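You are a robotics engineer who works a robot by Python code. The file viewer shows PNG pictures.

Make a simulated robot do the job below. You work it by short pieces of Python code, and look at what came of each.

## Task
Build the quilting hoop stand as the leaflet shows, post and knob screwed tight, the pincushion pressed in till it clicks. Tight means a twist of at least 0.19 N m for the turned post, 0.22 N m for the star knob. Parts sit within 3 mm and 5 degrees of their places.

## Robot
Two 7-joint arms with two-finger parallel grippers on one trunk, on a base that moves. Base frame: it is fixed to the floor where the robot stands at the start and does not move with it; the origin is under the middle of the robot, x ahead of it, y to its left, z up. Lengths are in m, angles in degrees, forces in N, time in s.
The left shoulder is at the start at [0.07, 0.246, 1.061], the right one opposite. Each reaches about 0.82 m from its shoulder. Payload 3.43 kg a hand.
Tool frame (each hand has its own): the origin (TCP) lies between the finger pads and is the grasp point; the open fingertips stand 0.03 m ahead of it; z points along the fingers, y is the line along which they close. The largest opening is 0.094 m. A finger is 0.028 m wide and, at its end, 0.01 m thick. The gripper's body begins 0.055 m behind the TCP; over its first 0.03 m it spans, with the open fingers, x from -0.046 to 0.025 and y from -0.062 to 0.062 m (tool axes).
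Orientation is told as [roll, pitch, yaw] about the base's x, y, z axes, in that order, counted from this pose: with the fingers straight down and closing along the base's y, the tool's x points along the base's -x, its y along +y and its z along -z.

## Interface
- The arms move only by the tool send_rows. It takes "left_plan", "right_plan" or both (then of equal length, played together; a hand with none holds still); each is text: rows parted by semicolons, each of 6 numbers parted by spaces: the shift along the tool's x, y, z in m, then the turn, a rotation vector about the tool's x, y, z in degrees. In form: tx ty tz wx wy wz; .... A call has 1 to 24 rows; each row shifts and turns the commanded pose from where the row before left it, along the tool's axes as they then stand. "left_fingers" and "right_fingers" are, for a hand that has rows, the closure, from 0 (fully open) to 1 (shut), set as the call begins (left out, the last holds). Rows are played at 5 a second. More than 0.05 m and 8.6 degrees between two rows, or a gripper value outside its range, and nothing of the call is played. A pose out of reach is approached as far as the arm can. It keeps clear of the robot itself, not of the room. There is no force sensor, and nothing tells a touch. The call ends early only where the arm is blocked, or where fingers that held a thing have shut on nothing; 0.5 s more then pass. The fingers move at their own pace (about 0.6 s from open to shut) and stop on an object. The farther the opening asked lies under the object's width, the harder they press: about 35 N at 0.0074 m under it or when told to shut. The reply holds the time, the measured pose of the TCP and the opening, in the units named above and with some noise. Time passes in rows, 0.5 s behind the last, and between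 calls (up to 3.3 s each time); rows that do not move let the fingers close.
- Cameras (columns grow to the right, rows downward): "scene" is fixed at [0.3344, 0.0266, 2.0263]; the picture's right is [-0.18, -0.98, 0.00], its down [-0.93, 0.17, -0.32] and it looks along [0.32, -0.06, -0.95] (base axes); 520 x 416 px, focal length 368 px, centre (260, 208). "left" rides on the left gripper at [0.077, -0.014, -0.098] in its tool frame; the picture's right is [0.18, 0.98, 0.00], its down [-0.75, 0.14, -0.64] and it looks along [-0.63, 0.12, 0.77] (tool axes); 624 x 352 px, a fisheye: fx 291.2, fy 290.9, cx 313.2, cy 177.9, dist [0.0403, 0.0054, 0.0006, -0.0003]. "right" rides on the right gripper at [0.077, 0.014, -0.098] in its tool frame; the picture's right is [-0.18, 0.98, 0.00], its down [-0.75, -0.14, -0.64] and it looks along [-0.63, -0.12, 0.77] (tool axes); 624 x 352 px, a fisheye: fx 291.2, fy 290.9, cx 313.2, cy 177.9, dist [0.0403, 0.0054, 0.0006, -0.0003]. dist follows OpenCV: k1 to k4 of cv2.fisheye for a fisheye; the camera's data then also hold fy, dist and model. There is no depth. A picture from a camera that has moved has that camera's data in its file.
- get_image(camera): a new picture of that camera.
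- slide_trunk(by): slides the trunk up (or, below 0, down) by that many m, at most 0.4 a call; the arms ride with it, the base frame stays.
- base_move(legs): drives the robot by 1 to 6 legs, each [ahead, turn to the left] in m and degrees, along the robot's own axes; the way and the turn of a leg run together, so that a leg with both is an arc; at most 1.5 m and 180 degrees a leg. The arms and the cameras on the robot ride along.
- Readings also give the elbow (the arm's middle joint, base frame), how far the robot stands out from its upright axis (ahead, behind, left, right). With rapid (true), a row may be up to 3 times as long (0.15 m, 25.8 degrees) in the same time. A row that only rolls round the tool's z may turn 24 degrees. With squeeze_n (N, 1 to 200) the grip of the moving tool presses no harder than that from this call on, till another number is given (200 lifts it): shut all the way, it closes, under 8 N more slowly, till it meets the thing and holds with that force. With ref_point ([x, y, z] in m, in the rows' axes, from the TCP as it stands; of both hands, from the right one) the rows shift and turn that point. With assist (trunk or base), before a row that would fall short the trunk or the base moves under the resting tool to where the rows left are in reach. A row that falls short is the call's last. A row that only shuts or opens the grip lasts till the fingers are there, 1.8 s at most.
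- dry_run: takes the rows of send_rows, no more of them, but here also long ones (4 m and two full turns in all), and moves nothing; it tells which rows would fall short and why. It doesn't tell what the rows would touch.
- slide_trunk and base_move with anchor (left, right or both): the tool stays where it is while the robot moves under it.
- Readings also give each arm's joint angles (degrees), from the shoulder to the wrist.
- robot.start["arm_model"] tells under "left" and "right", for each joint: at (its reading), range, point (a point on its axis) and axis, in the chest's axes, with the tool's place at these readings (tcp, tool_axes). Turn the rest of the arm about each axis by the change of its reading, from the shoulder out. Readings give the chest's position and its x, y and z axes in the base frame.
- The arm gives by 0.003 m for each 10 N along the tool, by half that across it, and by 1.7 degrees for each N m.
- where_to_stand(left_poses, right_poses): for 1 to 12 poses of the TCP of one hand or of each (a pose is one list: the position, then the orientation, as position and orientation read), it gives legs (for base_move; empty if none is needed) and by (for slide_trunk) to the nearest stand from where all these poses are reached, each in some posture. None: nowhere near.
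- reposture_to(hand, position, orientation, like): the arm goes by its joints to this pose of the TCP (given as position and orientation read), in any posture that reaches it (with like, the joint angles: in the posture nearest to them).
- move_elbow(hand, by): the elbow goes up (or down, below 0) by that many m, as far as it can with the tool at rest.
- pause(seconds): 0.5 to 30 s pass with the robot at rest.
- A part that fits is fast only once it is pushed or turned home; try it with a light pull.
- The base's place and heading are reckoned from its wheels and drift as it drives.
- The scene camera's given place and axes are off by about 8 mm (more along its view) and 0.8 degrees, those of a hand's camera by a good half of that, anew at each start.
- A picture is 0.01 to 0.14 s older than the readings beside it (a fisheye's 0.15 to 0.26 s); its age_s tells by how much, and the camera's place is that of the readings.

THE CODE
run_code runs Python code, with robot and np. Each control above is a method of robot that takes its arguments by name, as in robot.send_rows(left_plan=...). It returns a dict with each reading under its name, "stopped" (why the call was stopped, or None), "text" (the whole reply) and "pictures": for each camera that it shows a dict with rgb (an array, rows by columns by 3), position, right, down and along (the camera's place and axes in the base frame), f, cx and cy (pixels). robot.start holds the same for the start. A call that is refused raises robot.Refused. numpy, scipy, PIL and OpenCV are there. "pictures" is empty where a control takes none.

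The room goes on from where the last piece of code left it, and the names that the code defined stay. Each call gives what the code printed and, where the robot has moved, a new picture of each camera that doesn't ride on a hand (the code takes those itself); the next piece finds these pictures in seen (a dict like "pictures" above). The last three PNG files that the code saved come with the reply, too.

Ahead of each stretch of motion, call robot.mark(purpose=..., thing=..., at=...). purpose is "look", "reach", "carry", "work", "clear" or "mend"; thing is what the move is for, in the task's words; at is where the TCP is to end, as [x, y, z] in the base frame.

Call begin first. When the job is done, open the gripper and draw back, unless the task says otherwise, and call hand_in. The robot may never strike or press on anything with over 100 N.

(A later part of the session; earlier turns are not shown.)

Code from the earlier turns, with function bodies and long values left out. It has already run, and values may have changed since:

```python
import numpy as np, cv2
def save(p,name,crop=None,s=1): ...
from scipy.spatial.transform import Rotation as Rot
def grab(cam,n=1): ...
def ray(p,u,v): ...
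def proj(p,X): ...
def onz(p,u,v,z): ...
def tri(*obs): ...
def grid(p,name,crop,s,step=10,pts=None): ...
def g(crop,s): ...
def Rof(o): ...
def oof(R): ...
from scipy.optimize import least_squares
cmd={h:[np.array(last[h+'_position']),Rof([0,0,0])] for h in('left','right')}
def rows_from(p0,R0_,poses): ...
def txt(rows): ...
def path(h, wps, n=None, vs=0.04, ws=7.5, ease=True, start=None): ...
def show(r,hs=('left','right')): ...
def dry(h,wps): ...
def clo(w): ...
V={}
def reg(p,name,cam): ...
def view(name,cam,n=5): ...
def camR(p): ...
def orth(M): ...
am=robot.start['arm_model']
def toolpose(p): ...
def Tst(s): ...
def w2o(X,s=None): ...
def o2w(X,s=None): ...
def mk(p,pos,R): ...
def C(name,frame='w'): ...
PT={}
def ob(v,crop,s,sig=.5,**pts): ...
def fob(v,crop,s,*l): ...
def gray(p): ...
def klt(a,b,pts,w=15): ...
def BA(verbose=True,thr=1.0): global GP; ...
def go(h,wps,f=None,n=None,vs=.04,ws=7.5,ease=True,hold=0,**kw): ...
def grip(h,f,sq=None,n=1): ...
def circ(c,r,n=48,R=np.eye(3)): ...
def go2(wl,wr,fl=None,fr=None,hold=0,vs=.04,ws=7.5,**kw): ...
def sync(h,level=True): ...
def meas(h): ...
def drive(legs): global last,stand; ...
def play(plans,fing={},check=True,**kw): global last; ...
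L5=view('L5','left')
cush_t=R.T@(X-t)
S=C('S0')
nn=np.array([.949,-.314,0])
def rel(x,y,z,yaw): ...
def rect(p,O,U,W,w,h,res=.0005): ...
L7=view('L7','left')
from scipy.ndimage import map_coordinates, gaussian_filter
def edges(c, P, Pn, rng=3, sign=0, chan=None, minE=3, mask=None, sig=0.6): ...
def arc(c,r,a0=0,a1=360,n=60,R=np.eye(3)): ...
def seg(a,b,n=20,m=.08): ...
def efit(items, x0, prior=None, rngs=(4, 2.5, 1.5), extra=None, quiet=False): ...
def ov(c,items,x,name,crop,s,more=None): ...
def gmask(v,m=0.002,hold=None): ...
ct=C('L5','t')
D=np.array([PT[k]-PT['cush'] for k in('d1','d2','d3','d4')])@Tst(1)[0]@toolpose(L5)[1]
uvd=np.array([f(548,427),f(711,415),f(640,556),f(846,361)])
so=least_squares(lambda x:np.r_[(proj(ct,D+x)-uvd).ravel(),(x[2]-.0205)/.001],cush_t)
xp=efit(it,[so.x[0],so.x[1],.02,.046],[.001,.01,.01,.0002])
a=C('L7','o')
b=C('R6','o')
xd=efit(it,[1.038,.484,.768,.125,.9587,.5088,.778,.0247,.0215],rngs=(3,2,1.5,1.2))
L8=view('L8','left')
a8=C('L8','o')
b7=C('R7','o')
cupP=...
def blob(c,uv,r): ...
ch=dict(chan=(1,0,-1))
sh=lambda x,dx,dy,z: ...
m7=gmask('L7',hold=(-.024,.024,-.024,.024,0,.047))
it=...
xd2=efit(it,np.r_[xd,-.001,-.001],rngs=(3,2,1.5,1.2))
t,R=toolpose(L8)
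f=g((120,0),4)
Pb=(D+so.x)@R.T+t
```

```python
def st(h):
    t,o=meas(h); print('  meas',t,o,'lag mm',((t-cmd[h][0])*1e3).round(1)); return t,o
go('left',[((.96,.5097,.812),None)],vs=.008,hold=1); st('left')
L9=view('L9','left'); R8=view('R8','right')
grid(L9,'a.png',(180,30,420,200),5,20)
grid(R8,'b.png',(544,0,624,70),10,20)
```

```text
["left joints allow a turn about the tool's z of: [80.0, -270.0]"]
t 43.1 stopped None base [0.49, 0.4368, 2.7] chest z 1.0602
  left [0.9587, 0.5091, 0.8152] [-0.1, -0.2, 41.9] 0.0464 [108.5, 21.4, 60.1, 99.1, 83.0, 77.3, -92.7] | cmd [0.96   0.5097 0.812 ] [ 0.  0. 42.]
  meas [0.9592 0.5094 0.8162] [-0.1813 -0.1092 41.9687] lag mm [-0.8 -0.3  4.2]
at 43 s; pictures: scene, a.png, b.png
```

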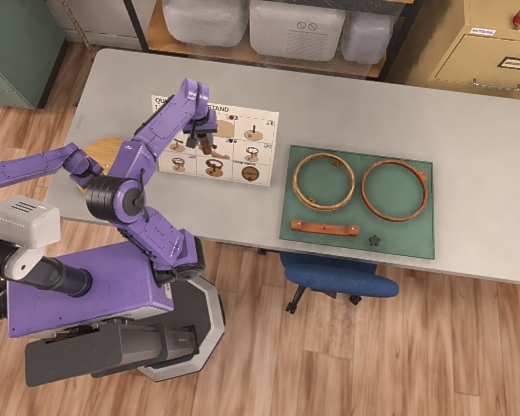

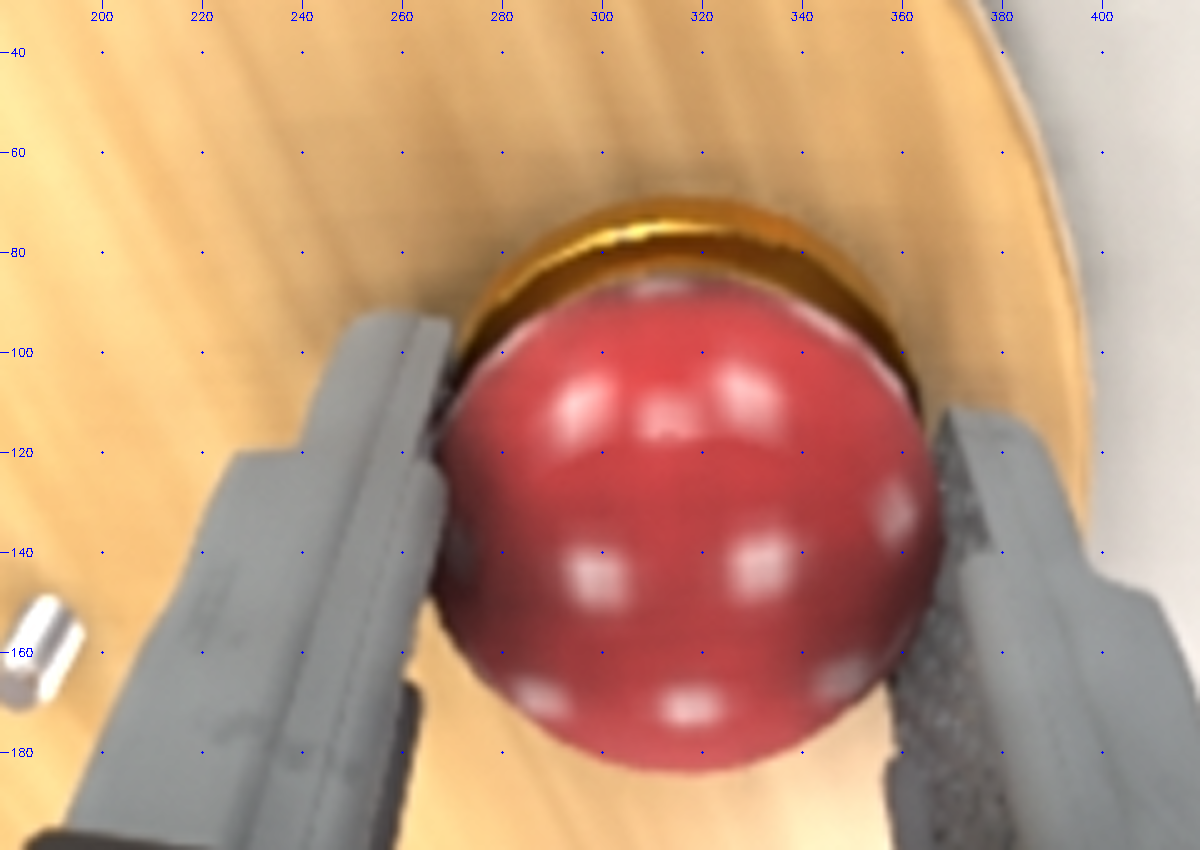

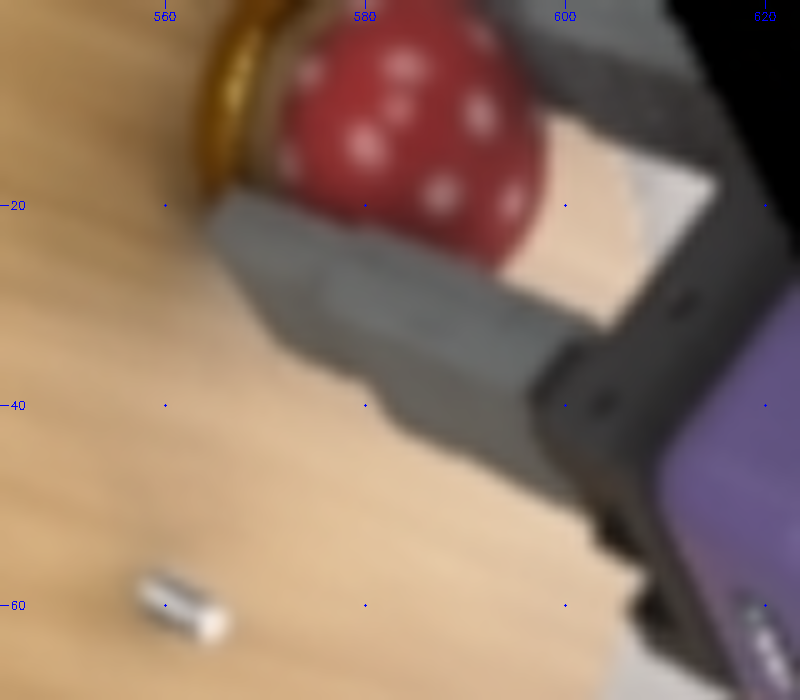

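```python
robot.mark(purpose='work',thing='pincushion',at=[.96,.5097,.812])
go('left',[((.9598,.5097,.804),None)],n=3,ease=False,hold=1); st('left')
L10=view('L10','left')
grid(L10,'a.png',(180,30,420,200),5,20)
print(klt(L9,L10,np.r_[uvd,[[186,162],[312,76]]])-np.r_[uvd,[[186,162],[312,76]]])
```

```text
["left joints allow a turn about the tool's z of: [80.0, -270.0]"]
t 44.1 stopped None base [0.4901, 0.4368, 2.7] chest z 1.0619
  left [0.9586, 0.509, 0.8152] [-0.2, -0.2, 42.0] 0.0464 [108.3, 21.1, 60.1, 98.6, 83.0, 77.3, -92.8] | cmd [0.9598 0.5097 0.804 ] [ 0.  0. 42.]
  meas [0.9591 0.5093 0.8161] [-0.1977 -0.2027 41.9985] lag mm [-0.7 -0.4 12.1]
[[ 0.0508  0.0409]
 [-0.0136  0.0278]
 [ 0.0078  0.0285]
 [-0.0261  0.0239]
 [ 0.1289 -0.1756]
 [ 0.3692  0.0364]]
at 44 s; pictures: scene, a.png
```

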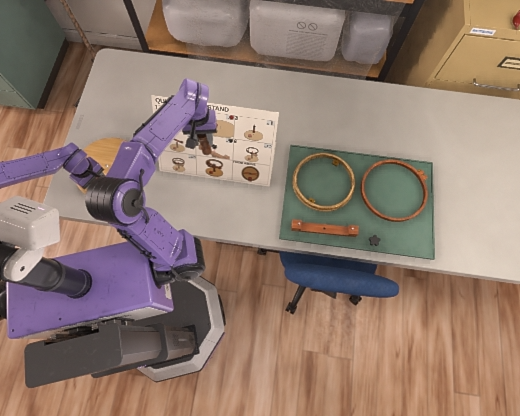

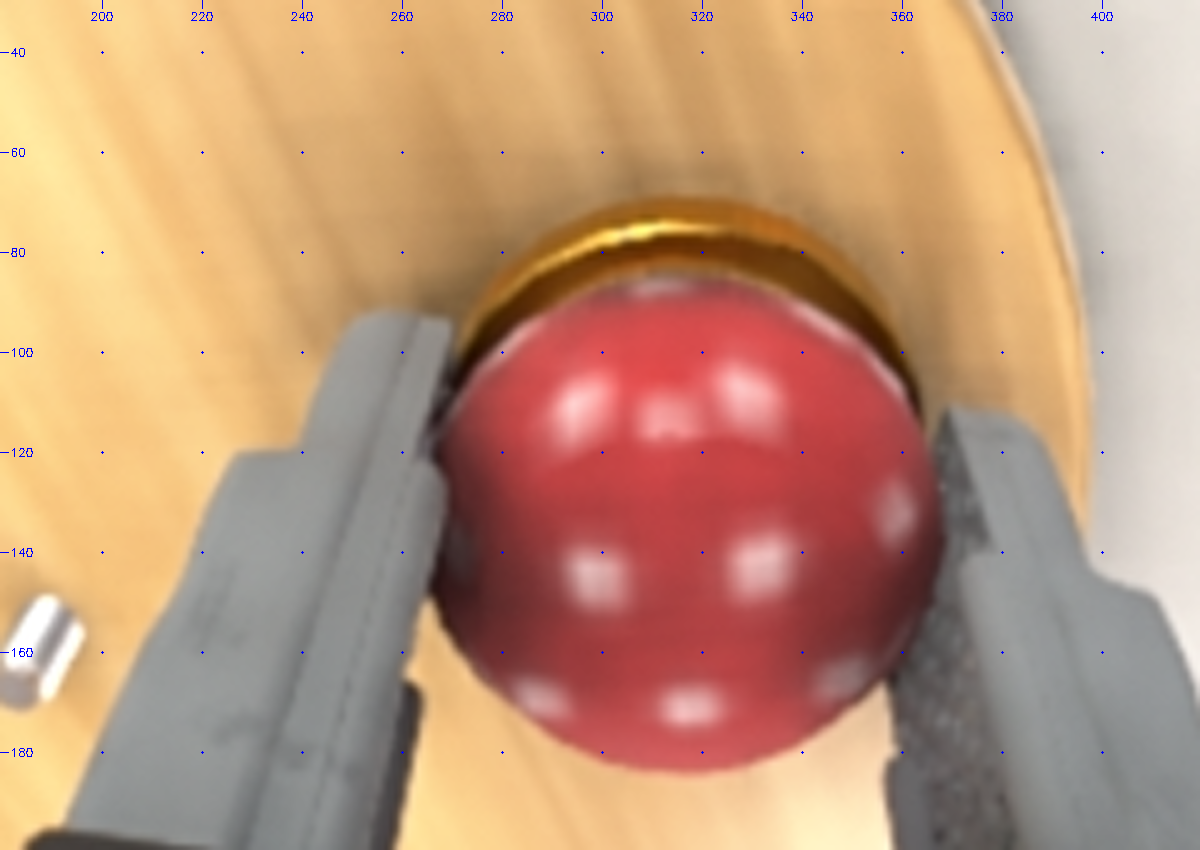

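```python
go('left',[((.9596,.5096,.8205),None)],n=4,ease=False,hold=2); st('left')
L11=view('L11','left'); R9=view('R9','right')
grid(L11,'a.png',(180,30,420,200),5,20)
q=np.r_[uvd,[[186,162],[312,72]]]
print(klt(L9,L11,q)-q)
q=np.array([[562,60.],[566,10]]); print(klt(R8,R9,q)-q)
```

```text
["left joints allow a turn about the tool's z of: [80.0, -270.0]"]
t 45.3 stopped None base [0.4901, 0.4368, 2.7] chest z 1.0619
  left [0.9591, 0.5096, 0.8162] [0.4, 0.0, 41.8] 0.0464 [108.9, 21.3, 60.3, 99.0, 83.5, 78.0, -93.1] | cmd [0.9596 0.5096 0.8205] [ 0.  0. 42.]
  meas [0.9589 0.5079 0.818 ] [ 0.3656  0.2213 41.8974] lag mm [-0.7 -1.7 -2.5]
[[-0.0566  0.0697]
 [-0.0622  0.0233]
 [-0.0622  0.0657]
 [ 0.0094  0.0961]
 [ 0.0178 -0.1311]
 [ 0.4249  0.0179]]
[[ 0.277  -0.4929]
 [ 0.7793 -0.288 ]]
at 45 s; pictures: scene, a.png
```

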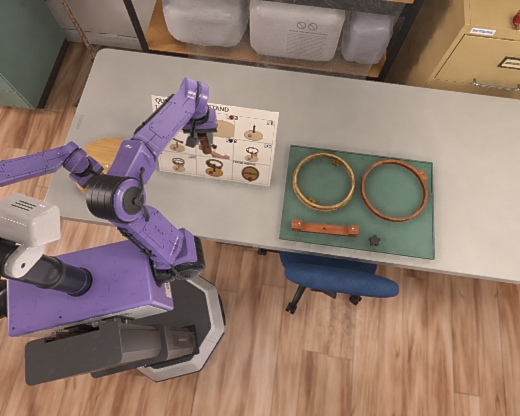

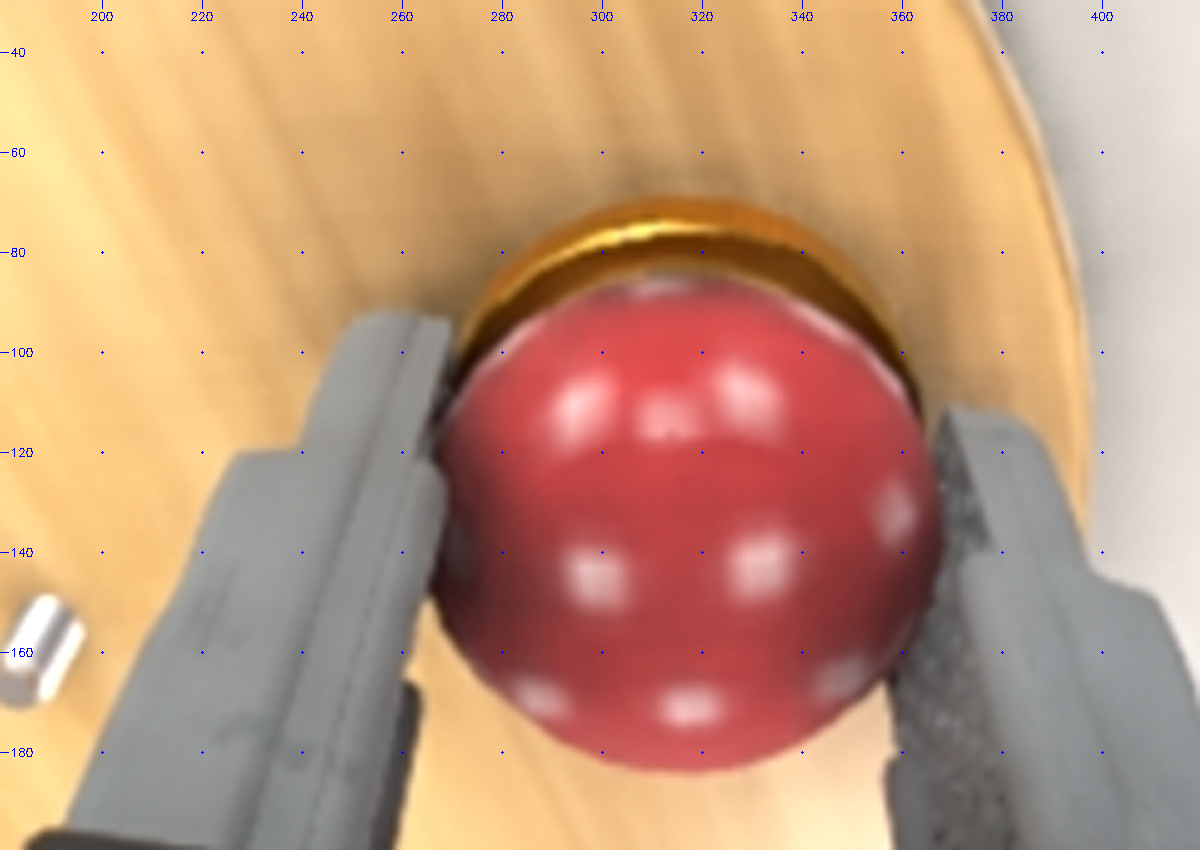

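```python
go('left',[((.9596,.5096,.8155),None)],n=2,ease=False)
ctr=np.array([1.037,.4822,.767])
th=np.radians(100); out=np.array([np.cos(th),np.sin(th),0]); up=np.array([0,0,1.])
oS=(-45,0,10); zS=Rof(oS)[:,2]
steady=lambda h: ctr+.102*out+up*(.005+h)-.03*zS
print(steady(0),zS)
robot.mark(purpose='clear',thing='pincushion',at=[.96,.51,.87])
ps=[tuple(cmd['left'])]*2+path('left',[((.9596,.5096,.865),None)],vs=.025)
play({'left':ps},{'left':clo(.066)})
wl=[((.985,.575,.87),(-25,0,22)),(steady(.012),oS)]
dry('left',wl)
for yw in(150,170,190):
    dry('right',[((.98,.28,1.04),(0,0,55)),((1.025,.45,1.0),(0,0,120)),((1.037,.482,.95),(0,0,yw))])
L12=view('L12','left'); grid(L12,'a.png',(120,0,420,200),4,20)
```

```text
["left joints allow a turn about the tool's z of: [80.0, -270.0]"]
t 46.1 stopped None base [0.49, 0.4368, 2.7] chest z 1.0619
  left [0.9583, 0.5094, 0.8155] [-0.2, -0.1, 41.7] 0.0464 [108.7, 21.5, 60.1, 99.4, 82.9, 77.3, -92.5] | cmd [0.9596 0.5096 0.8155] [ 0.  0. 42.]
[1.0156 0.6035 0.7932] [ 0.1228 -0.6964 -0.7071]
["left joints allow a turn about the tool's z of: [70.0, -270.0]"]
t 48.0 stopped None base [0.49, 0.4368, 2.7] chest z 1.0618
  left [0.9577, 0.5084, 0.8654] [-0.2, -0.1, 41.7] 0.0663 [114.0, 22.9, 62.4, 100.4, 85.8, 82.5, -95.9] | cmd [0.9596 0.5096 0.865 ] [ 0.  0. 42.]
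every row is in reach
right hand would fall short: row 1, 2, 3 (row 1: the arm would meet the robot's body; short by 0.128 m and 42.0 degrees; the last pose is in reach with the trunk moved by -0.1 m; with assist the robot looks for a place from which the rows are in reach)
right hand would fall short: row 1, 2, 3 (row 1: the arm would meet the robot's body; short by 0.128 m and 42.0 degrees; the last pose is in reach with the trunk moved by -0.1 m; with assist the robot looks for a place from which the rows are in reach)
right hand would fall short: row 1, 2, 3 (row 1: the arm would meet the robot's body; short by 0.128 m and 42.0 degrees; the last pose is in reach with the trunk moved by -0.1 m; with assist the robot looks for a place from which the rows are in reach)
at 48 s; pictures: scene, a.png
```

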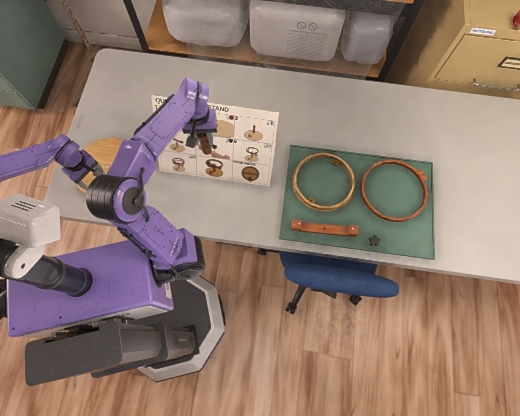

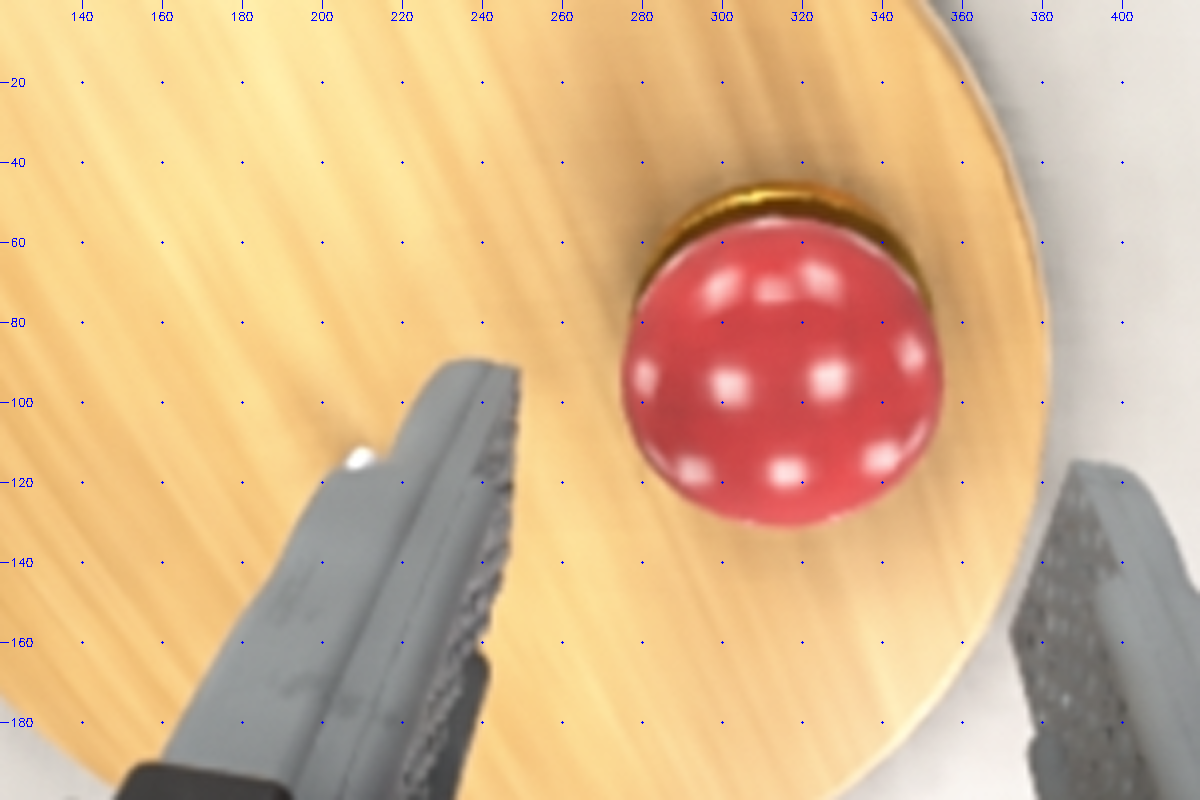

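```python
robot.mark(purpose='carry',thing='turned post',at=[1.037,.482,.875])
last=robot.move_elbow(hand='right',by=-.08); show(last,['right']); print(last['right_elbow'],last['stands out']); st('right')
for yw in(150,170,190,210):
    dry('right',[((.98,.28,1.04),(0,0,55)),((1.025,.45,1.0),(0,0,120)),((1.037,.482,.95),(0,0,yw))])
```

```text
t 48.5 stopped None base [0.49, 0.4368, 2.7] chest z 1.0618
  right [0.9263, 0.0968, 1.0596] [-0.1, 0.0, -7.4] 0.0327 [167.7, -18.3, -32.1, 108.6, 47.8, -85.3, -2.6] | cmd [0.9261 0.0978 1.0599] [-0.13  0.15 -7.49]
[0.6518, 0.2736, 1.3293] [0.531, 0.272, 0.406, 0.416]
  meas [0.9255 0.0988 1.06  ] [-0.0464  0.1276 -7.42  ] lag mm [-0.6  1.   0.1]
right hand would fall short: row 1, 2, 3 (row 1: the arm would meet the robot's body; short by 0.128 m and 42.0 degrees; the last pose is in reach with the trunk moved by -0.1 m; with assist the robot looks for a place from which the rows are in reach)
right hand would fall short: row 1, 2, 3 (row 1: the arm would meet the robot's body; short by 0.128 m and 42.0 degrees; the last pose is in reach with the trunk moved by -0.1 m; with assist the robot looks for a place from which the rows are in reach)
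right hand would fall short: row 1, 2, 3 (row 1: the arm would meet the robot's body; short by 0.128 m and 42.0 degrees; the last pose is in reach with the trunk moved by -0.1 m; with assist the robot looks for a place from which the rows are in reach)
right hand would fall short: row 1, 2, 3 (row 1: the arm would meet the robot's body; short by 0.128 m and 42.0 degrees; the last pose is in reach with the trunk moved by -0.15 m; with assist the robot looks for a place from which the rows are in reach)
at 49 s; pictures: scene
```

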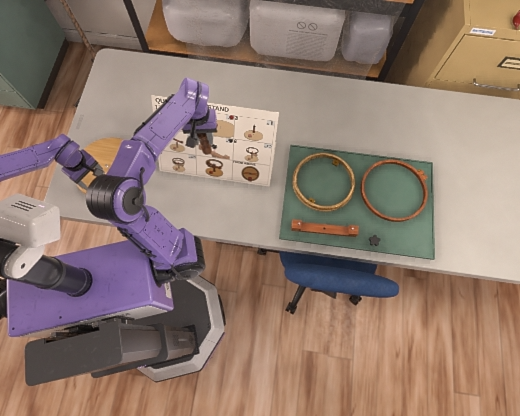

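```python
print(last['text'].split('\n')[-1])
def fk(h,q,full=False):
    m=am[h]; R=np.eye(3); t=np.zeros(3); pts=[]
    for i in range(7):
        p=np.array(m['point'][i]); ax=np.array(m['axis'][i]); ax=ax/np.linalg.norm(ax)
        pts.append(R@p+t)
        Ri=Rot.from_rotvec(ax*np.radians(q[i]-m['at'][i])).as_matrix()
        t=t+R@(p-Ri@p); R=R@Ri
    P=R@np.array(m['tcp'])+t; Q=R@orth(np.array(m['tool_axes']).T)
    return (P,Q,np.array(pts)) if full else (P,Q)
def chest(b=None):
    if b is not None: return np.array([b[0],b[1],b[3] if len(b)>3 else 1.061]),Rot.from_euler('z',b[2],degrees=True).as_matrix()
    return np.array(last['chest position']),orth(np.array(last['chest axes']).T)
def fkw(h,q,b=None):
    c,Rc=chest(b); P,Q,pts=fk(h,q,True); return Rc@P+c,Rc@Q,pts@Rc.T+c
def ik(h,p,o,q0,w=None,b=None):
    c,Rc=chest(b); P=Rc.T@(np.array(p)-c); Q=Rc.T@(o if np.shape(o)==(3,3) else Rof(o)); rg=np.array(am[h]['range']); w=np.ones(7) if w is None else np.array(w)
    def r(q):
        a,B=fk(h,q); return np.r_[(a-P)*1000,Rot.from_matrix(B.T@Q).as_rotvec(degrees=True)*3,(q-q0)*.01*w]
    s=least_squares(r,np.clip(q0,rg[:,0]+1,rg[:,1]-1),bounds=(rg[:,0],rg[:,1])); return s.x.round(1),round(float(np.linalg.norm(s.fun[:6])),2)
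q0=np.array(last['right_joint angles']); print(fkw('right',q0)[0])
qm=np.array([125,25,-65,90,85,-95,40.])
for p,o in(((.95,.24,1.06),(0,0,60)),((1.0,.38,1.03),(0,0,110)),((1.037,.482,.88),(0,0,120)),((1.037,.482,.88),(0,0,0))):
    q,e=ik('right',p,o,qm,[1,3,1,1,1,1,0]); print(p,o,q,e,fkw('right',q)[2][3])
q1,_=ik('right',(.95,.26,1.05),(0,0,70),qm,[1,3,1,1,1,1,0])
for s in np.linspace(0,1,9):
    P,Q,pts=fkw('right',q0+s*(q1-q0)); B=P+.096*Q[:,2]; print(P,oof(Q).round(0),'post bottom',B,'n',round(B@nn,3),pts[3])
print('leaflet',tri((b,1003/2,521/2),(S,151,95)))
```

```text
chest axes: [[0.9989, 0.0469, -0.0002], [-0.0469, 0.9989, 0.0001], [0.0002, -0.0001, 1.0]]
[0.9252 0.0992 1.0614]
(0.95, 0.24, 1.06) (0, 0, 60) [170.  -23.  -12.3 103.4  51.7 -89.  -48.3] 7.59 [0.6406 0.307  1.3218]
(1.0, 0.38, 1.03) (0, 0, 110) [148.3   9.   37.1  87.3 128.6  86.2  85.6] 0.01 [0.7434 0.1767 1.2952]
(1.037, 0.482, 0.88) (0, 0, 120) [120.8  -4.3  44.1  69.5 119.5  76.6  89.4] 0.02 [0.8258 0.2506 1.1907]
(1.037, 0.482, 0.88) (0, 0, 0) [125.7 -10.2  34.8  69.5  -5.5 -72.3  64.8] 0.01 [0.8102 0.2755 1.2067]
[0.9252 0.0992 1.0614] [-0.  0. -7.] post bottom [0.925  0.0992 0.9654] n 0.847 [0.651  0.2761 1.33  ]
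[0.9271 0.1159 1.0453] [1. 4. 2.] post bottom [0.9212 0.1167 0.9495] n 0.838 [0.6527 0.2596 1.3338]
[0.9294 0.1341 1.0332] [ 2.  6. 11.] post bottom [0.9192 0.135  0.9378] n 0.83 [0.6539 0.243  1.3368]
[0.932  0.1536 1.0252] [ 3.  7. 21.] post bottom [0.9192 0.1539 0.9301] n 0.824 [0.6545 0.2264 1.3389]
[0.935  0.174  1.0214] [ 4.  7. 31.] post bottom [0.9214 0.1736 0.9264] n 0.82 [0.6547 0.2097 1.3402]
[0.9386 0.1951 1.0218] [ 4.  6. 41.] post bottom [0.9259 0.194  0.9266] n 0.818 [0.6544 0.1931 1.3406]
[0.9424 0.2168 1.0265] [ 4.  4. 51.] post bottom [0.9323 0.2153 0.9311] n 0.817 [0.6535 0.1764 1.3402]
[0.9463 0.2386 1.0359] [ 3.  2. 61.] post bottom [0.9405 0.2375 0.9401] n 0.818 [0.6522 0.1598 1.3389]
[0.95   0.2603 1.0499] [-0. -0. 70.] post bottom [0.95   0.2603 0.9539] n 0.82 [0.6504 0.1433 1.3367]
leaflet (array([1.1074, 0.2216, 1.03  ]), [0.0116, 0.0116])
at 49 s; pictures: none, as the robot has not moved
```

```python
qm=np.array([130,20,55,90,-20,-100,30.])
for p,o in(((.95,.26,1.06),(0,0,70)),((1.0,.38,1.03),(0,0,110)),((1.037,.482,.88),(0,0,210)),((1.037,.482,.88),(0,0,0))):
    q,e=ik('right',p,o,qm,[1,1,3,1,1,1,0]); print(p,o,q,e,fkw('right',q)[2][3])
for tgt in [(.93,.24,1.07),(.92,.30,1.05)]:
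  q1,_=ik('right',tgt,(0,0,70),qm,[1,1,3,1,1,1,0]); print(q1)
  for s in np.linspace(0,1,9):
    P,Q,pts=fkw('right',q0+s*(q1-q0)); B=P+.096*Q[:,2]; print(P,oof(Q).round(0),'post bottom',B,'n',round(B@nn,3),pts[3])
```

```text
(0.95, 0.26, 1.06) (0, 0, 70) [ 145.5   44.7   54.7  105.   -18.  -108.6   15.4] 0.0 [0.7194 0.0165 1.2359]
(1.0, 0.38, 1.03) (0, 0, 110) [135.8  20.5  55.8  87.4 -16.9 -97.5 -27.6] 0.0 [0.7809 0.1276 1.2509]
(1.037, 0.482, 0.88) (0, 0, 210) [ 114.3    1.2   55.1   69.5  -29.   -83.3 -129.4] 0.0 [0.8406 0.2272 1.1658]
(1.037, 0.482, 0.88) (0, 0, 0) [114.3   1.2  55.1  69.5 -29.  -83.3  80.6] 0.0 [0.8406 0.2272 1.1658]
[ 148.8   49.8   54.6  108.8  -16.3 -112.9   17.8]
[0.9252 0.0992 1.0614] [-0.  0. -7.] post bottom [0.925  0.0992 0.9654] n 0.847 [0.651  0.2761 1.33  ]
[0.9122 0.1323 1.0149] [ 4. 12.  4.] post bottom [0.8914 0.1372 0.9213] n 0.803 [0.668  0.2395 1.3327]
[0.8982 0.1648 0.9864] [ 9. 20. 17.] post bottom [0.862  0.1696 0.8976] n 0.765 [0.683  0.2026 1.3303]
[0.8875 0.1938 0.9731] [15. 24. 32.] post bottom [0.8427 0.1951 0.8882] n 0.738 [0.6954 0.1658 1.323 ]
[0.8832 0.2181 0.9723] [19. 23. 45.] post bottom [0.8364 0.2147 0.8886] n 0.726 [0.7046 0.1294 1.3114]
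[0.8862 0.2368 0.9824] [19. 19. 56.] post bottom [0.8439 0.2298 0.8965] n 0.729 [0.7102 0.0939 1.2958]
[0.8964 0.2484 1.0023] [16. 13. 64.] post bottom [0.864  0.2409 0.9123] n 0.744 [0.7117 0.0595 1.2765]
[0.912  0.2506 1.0319] [ 9.  7. 68.] post bottom [0.8942 0.2458 0.9377] n 0.771 [0.7088 0.0269 1.254 ]
[0.9302 0.24   1.0704] [-0.  0. 70.] post bottom [0.9303 0.2399 0.9744] n 0.807 [ 0.701  -0.0034  1.2287]
[ 147.1   41.2   55.4  110.5  -17.7 -102.8   19.3]
[0.9252 0.0992 1.0614] [-0.  0. -7.] post bottom [0.925  0.0992 0.9654] n 0.847 [0.651  0.2761 1.33  ]
[0.9146 0.1335 1.0133] [ 2. 12.  3.] post bottom [0.8948 0.1365 0.9194] n 0.806 [0.6685 0.245  1.3316]
[0.9018 0.168  0.9814] [ 6. 20. 15.] post bottom [0.8677 0.1699 0.8917] n 0.77 [0.6844 0.2137 1.3292]
[0.8911 0.2009 0.964 ] [11. 24. 29.] post bottom [0.8487 0.1988 0.8779] n 0.743 [0.698  0.1823 1.3232]
[0.8851 0.231  0.9592] [15. 24. 42.] post bottom [0.841  0.2242 0.8742] n 0.728 [0.7091 0.1511 1.3138]
[0.8853 0.2576 0.9657] [16. 20. 53.] post bottom [0.8455 0.2475 0.8789] n 0.725 [0.7171 0.1201 1.3015]
[0.8919 0.2794 0.983 ] [13. 15. 61.] post bottom [0.8614 0.2693 0.8926] n 0.733 [0.7217 0.0895 1.2865]
[0.9041 0.2945 1.0113] [ 8.  8. 67.] post bottom [0.8872 0.288  0.917 ] n 0.752 [0.7227 0.0596 1.269 ]
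[0.9202 0.2997 1.0502] [ 0. -0. 70.] post bottom [0.9201 0.2998 0.9542] n 0.779 [0.7196 0.0307 1.2492]
at 49 s; pictures: none, as the robot has not moved
```

```python
tgt=(.94,.24,1.07)
q1,_=ik('right',tgt,(0,0,70),np.array([140,30,45,100,-10,-105,10.]),[1,1,3,1,1,1,0]); print(q1)
try:
    last=robot.reposture_to(hand='right',position=list(tgt),orientation=[0,0,70],like=[float(v) for v in q1]); print(last['text']); print(sync('right'))
except robot.Refused as e: print('refused',e)
```

```text
[ 155.    44.4   45.2  106.7  -14.7 -106.2    9.7]
refused it found no way there; nothing moved
at 49 s; pictures: scene
```

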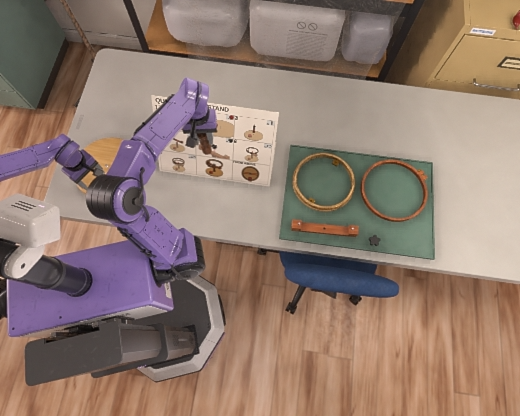

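```python
for tgt in [(.93,.2,1.06),(.94,.27,1.02),(.96,.33,1.0)]:
  for j3 in(15,25,35,45):
    q1,e=ik('right',tgt,(0,0,70),np.array([150,20,j3,100,0,-100,0.]),[.3,.3,10,.3,.3,.3,0])
    tr=[fkw('right',q0+s*(q1-q0)) for s in np.linspace(0,1,15)]
    print(tgt,q1,e,'sink',round(min(tgt[2],1.061)-min(t[0][2] for t in tr),3),'nmax',round(max((t[0]+.096*t[1][:,2])@nn for t in tr),3))
```

```text
(0.93, 0.2, 1.06) [170.   39.3  24.6 110.5 -11.5 -95.9  -6.2] 0.04 sink 0.054 nmax 0.847
(0.93, 0.2, 1.06) [169.8  39.7  25.  110.6 -11.7 -96.3  -5.7] 0.0 sink 0.055 nmax 0.847
(0.93, 0.2, 1.06) [ 163.2   48.    35.   110.6  -15.9 -104.3    3.9] 0.0 sink 0.068 nmax 0.847
(0.93, 0.2, 1.06) [ 155.7   53.7   45.   110.6  -17.9 -111.4   11.4] 0.0 sink 0.081 nmax 0.847
(0.94, 0.27, 1.02) [169.9   9.8  15.  110.8   7.  -73.6 -27.1] 0.0 sink 0.014 nmax 0.847
(0.94, 0.27, 1.02) [164.6  23.8  25.  110.8  -7.6 -79.7 -11.5] 0.0 sink 0.032 nmax 0.847
(0.94, 0.27, 1.02) [157.8  34.1  35.  110.8 -16.4 -87.5   0.3] 0.0 sink 0.049 nmax 0.847
(0.94, 0.27, 1.02) [150.2  41.3  45.  110.8 -21.6 -95.2   9.4] 0.0 sink 0.064 nmax 0.847
(0.96, 0.33, 1.0) [165.   -5.3  15.1 104.3  20.7 -70.4 -32.6] 0.0 sink 0.001 nmax 0.847
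(0.96, 0.33, 1.0) [159.9   8.7  25.  104.3   2.1 -72.7 -16.9] 0.0 sink 0.017 nmax 0.847
(0.96, 0.33, 1.0) [153.3  19.7  35.  104.2 -11.  -78.8  -3.7] 0.0 sink 0.035 nmax 0.847
(0.96, 0.33, 1.0) [145.9  27.9  45.  104.2 -19.5 -86.2   6.8] 0.0 sink 0.051 nmax 0.847
at 49 s; pictures: none, as the robot has not moved
```

```python
tgt=(.95,.30,1.01)
q1,e=ik('right',tgt,(0,0,70),np.array([150,20,30,100,0,-100,0.]),[.3,.3,10,.3,.3,.3,0]); print(q1)
try:
    last=robot.reposture_to(hand='right',position=list(tgt),orientation=[0,0,70],like=[float(v) for v in q1]); print(last['text']); print(sync('right'))
    for yw in(170,190,210,230):
        dry('right',[((1.025,.45,.99),(0,0,140)),((1.037,.482,.95),(0,0,yw))])
except robot.Refused as e: print('refused',e)
```

```text
[159.1  21.8  30.  107.8  -9.1 -78.8  -7.7]
refused it found no way there; nothing moved
at 49 s; pictures: scene
```

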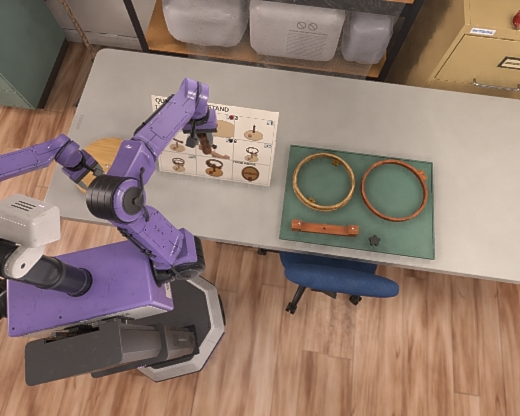

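```python
def dryp(h,wps,**k):
    ps=path(h,wps,**k); 
    if len(ps)>24: ps=path(h,wps,n=24)
    print(len(ps),robot.dry_run(**{h+'_plan':txt(rows_from(*cmd[h],ps))})['text'][:330])
dryp('right',[((.99,.22,1.06),(0,0,-7)),((1.037,.40,1.02),(0,0,-7))])
dryp('right',[((1.0,.20,1.10),(0,0,-7)),((1.037,.40,1.02),(0,0,-7))])
dryp('right',[((.96,.16,1.06),(0,15,-7)),((1.037,.40,1.02),(0,0,-7))])
dryp('right',[((.99,.22,1.06),(0,0,20)),((1.037,.40,1.02),(0,0,70))])
dryp('right',[((1.0,.20,1.10),(0,0,20)),((1.037,.40,1.02),(0,0,70))])
dryp('right',[((.96,.22,1.0),(0,0,20)),((1.037,.40,1.0),(0,0,70))])
```

```text
10 every row is in reach
11 every row is in reach
10 every row is in reach
12 every row is in reach
12 every row is in reach
12 every row is in reach
at 49 s; pictures: scene
```

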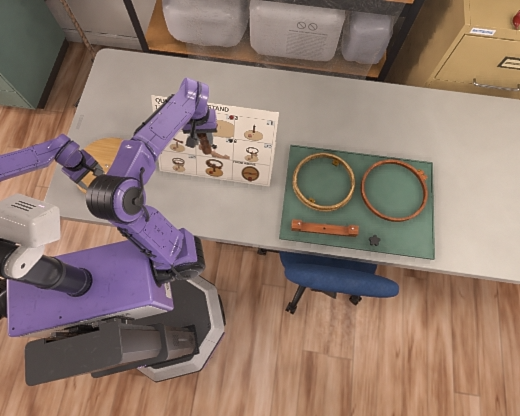

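```python
go2(wl,[((.985,.22,1.06),(0,0,25)),((1.035,.44,1.0),(0,0,85))],fl=1,hold=2)
print(last['right_elbow']); st('left'); st('right')
L13=view('L13','left'); R10=view('R10','right')
a=C('L13','o'); b=C('R10','o')
P=np.r_[circ(ctr,.126,150),circ(ctr+[0,0,.014],.0035,12)]
grid(a,'a.png',(0,0,624,352),2,40,proj(a,P)); grid(b,'b.png',(0,0,624,352),2,40,proj(b,P))
```

```text
["left joints allow a turn about the tool's z of: [0.0, -360.0]", "right joints allow a turn about the tool's z of: [10.0, -220.0]"]
t 51.9 stopped None base [0.49, 0.4368, 2.7] chest z 1.0618
  left [1.015, 0.6033, 0.804] [-45.0, 0.0, 9.9] 0.0002 [85.6, 54.7, 76.1, 95.8, 113.9, 50.9, -167.3] | cmd [1.0156 0.6035 0.8052] [-45.   0.  10.]
  right [1.0338, 0.4399, 1.002] [-0.3, -0.1, 84.9] 0.0327 [144.8, -12.6, 23.1, 72.4, 20.3, -83.4, -31.0] | cmd [1.035 0.44  1.   ] [ 0.  0. 85.]
[0.7498, 0.2787, 1.2745]
  meas [1.0155 0.6028 0.8055] [-45.1742   0.1131  10.0768] lag mm [-0.1 -0.7  0.3]
  meas [1.0344 0.4392 1.0013] [-0.2926 -0.1871 85.0085] lag mm [-0.6 -0.8  1.3]
at 52 s; pictures: scene, a.png, b.png
```

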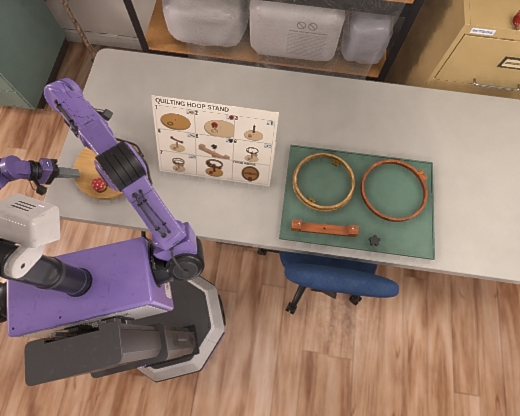

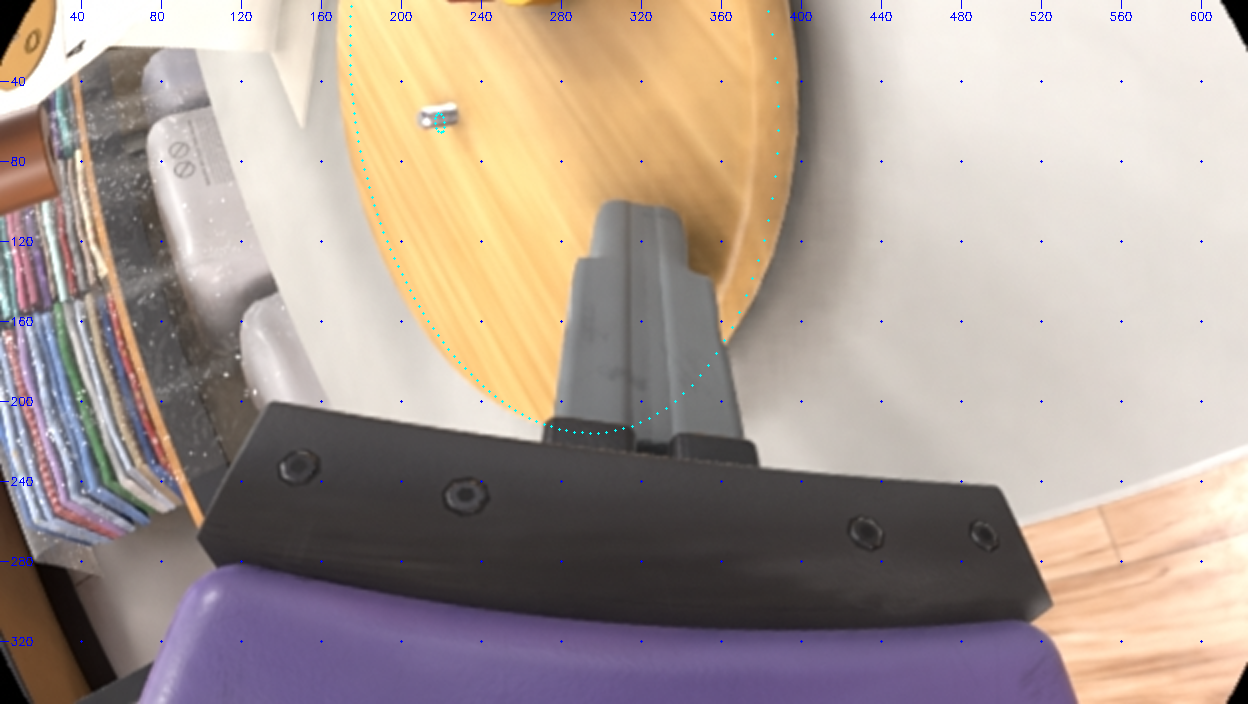

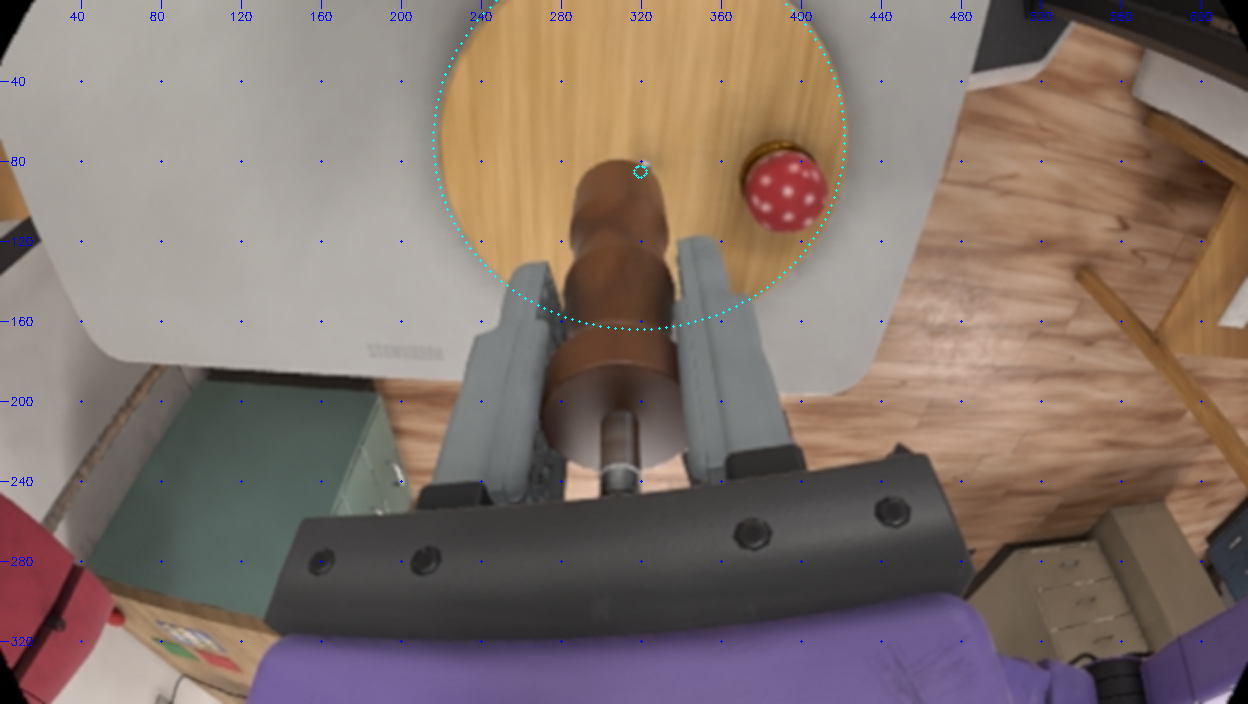

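```python
print(onz(a,422/2,119/2,.785),onz(a,452/2,114/2,.771))
def drylong(h,ps): print(robot.dry_run(**{h+'_plan':txt(rows_from(*cmd[h],ps))})['text'][:400])
c2=np.array([1.0345,.481,0])
for yw in(200,215,230):
    ps=path('right',[(c2+[0,0,.96],(0,0,150)),(c2+[0,0,.90],(0,0,yw))],n=12,ease=False)
    ps+=[(c2+[0,0,.875],Rof((0,0,yw-30*k))) for k in range(12)]
    drylong('right',ps)
```

```text
[1.0378 0.4768 0.785 ] [1.0391 0.4744 0.771 ]
right hand would fall short: row 24 (row 24: the arm would meet the robot's body; short by 0.0 m and 13.0 degrees; another posture of the arm reaches the last pose; with assist the robot looks for a place from which the rows are in reach)
every row is in reach
every row is in reach
at 52 s; pictures: scene
```

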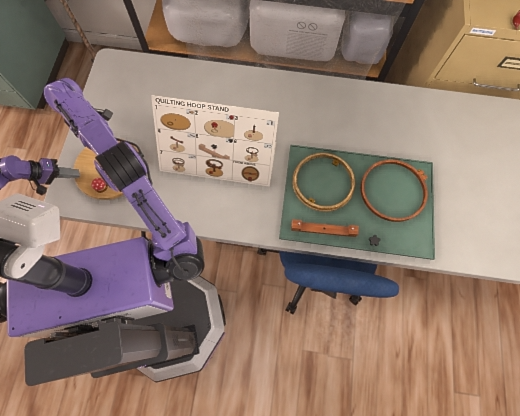

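```python
c2=np.array([1.035,.480,0])
go('right',[(c2+[0,0,.96],(0,0,150)),(c2+[0,0,.903],(0,0,220))],ws=8,hold=2); st('right')
L14=view('L14','left'); R11=view('R11','right')
a=C('L14','o'); b=C('R11','o')
t,R=toolpose(R11)
P=np.r_[circ(t+R@[-.0013,0,.095],.0145,R=R),circ(t+R@[-.0013,0,.065],.0145,R=R)]
grid(a,'a.png',(0,0,280,150),5,20,proj(a,P)); grid(b,'b.png',(0,0,624,352),2,40)
grid(C('R10','o'),'c.png',(160,50,440,200),5,20)
```

```text
["right joints allow a turn about the tool's z of: [120.0, -80.0]"]
t 56.3 stopped None base [0.49, 0.4368, 2.7] chest z 1.0618
  right [1.0357, 0.4819, 0.9032] [-0.2, 0.0, -140.0] 0.0327 [121.3, -1.6, 48.8, 69.9, -19.3, -81.4, -143.9] | cmd [1.035 0.48  0.903] [   0.    0. -140.]
  meas [1.036  0.4807 0.9032] [  -0.1504   -0.0096 -139.9068] lag mm [1.  0.7 0.2]
at 56 s; pictures: scene, a.png, b.png, c.png
```

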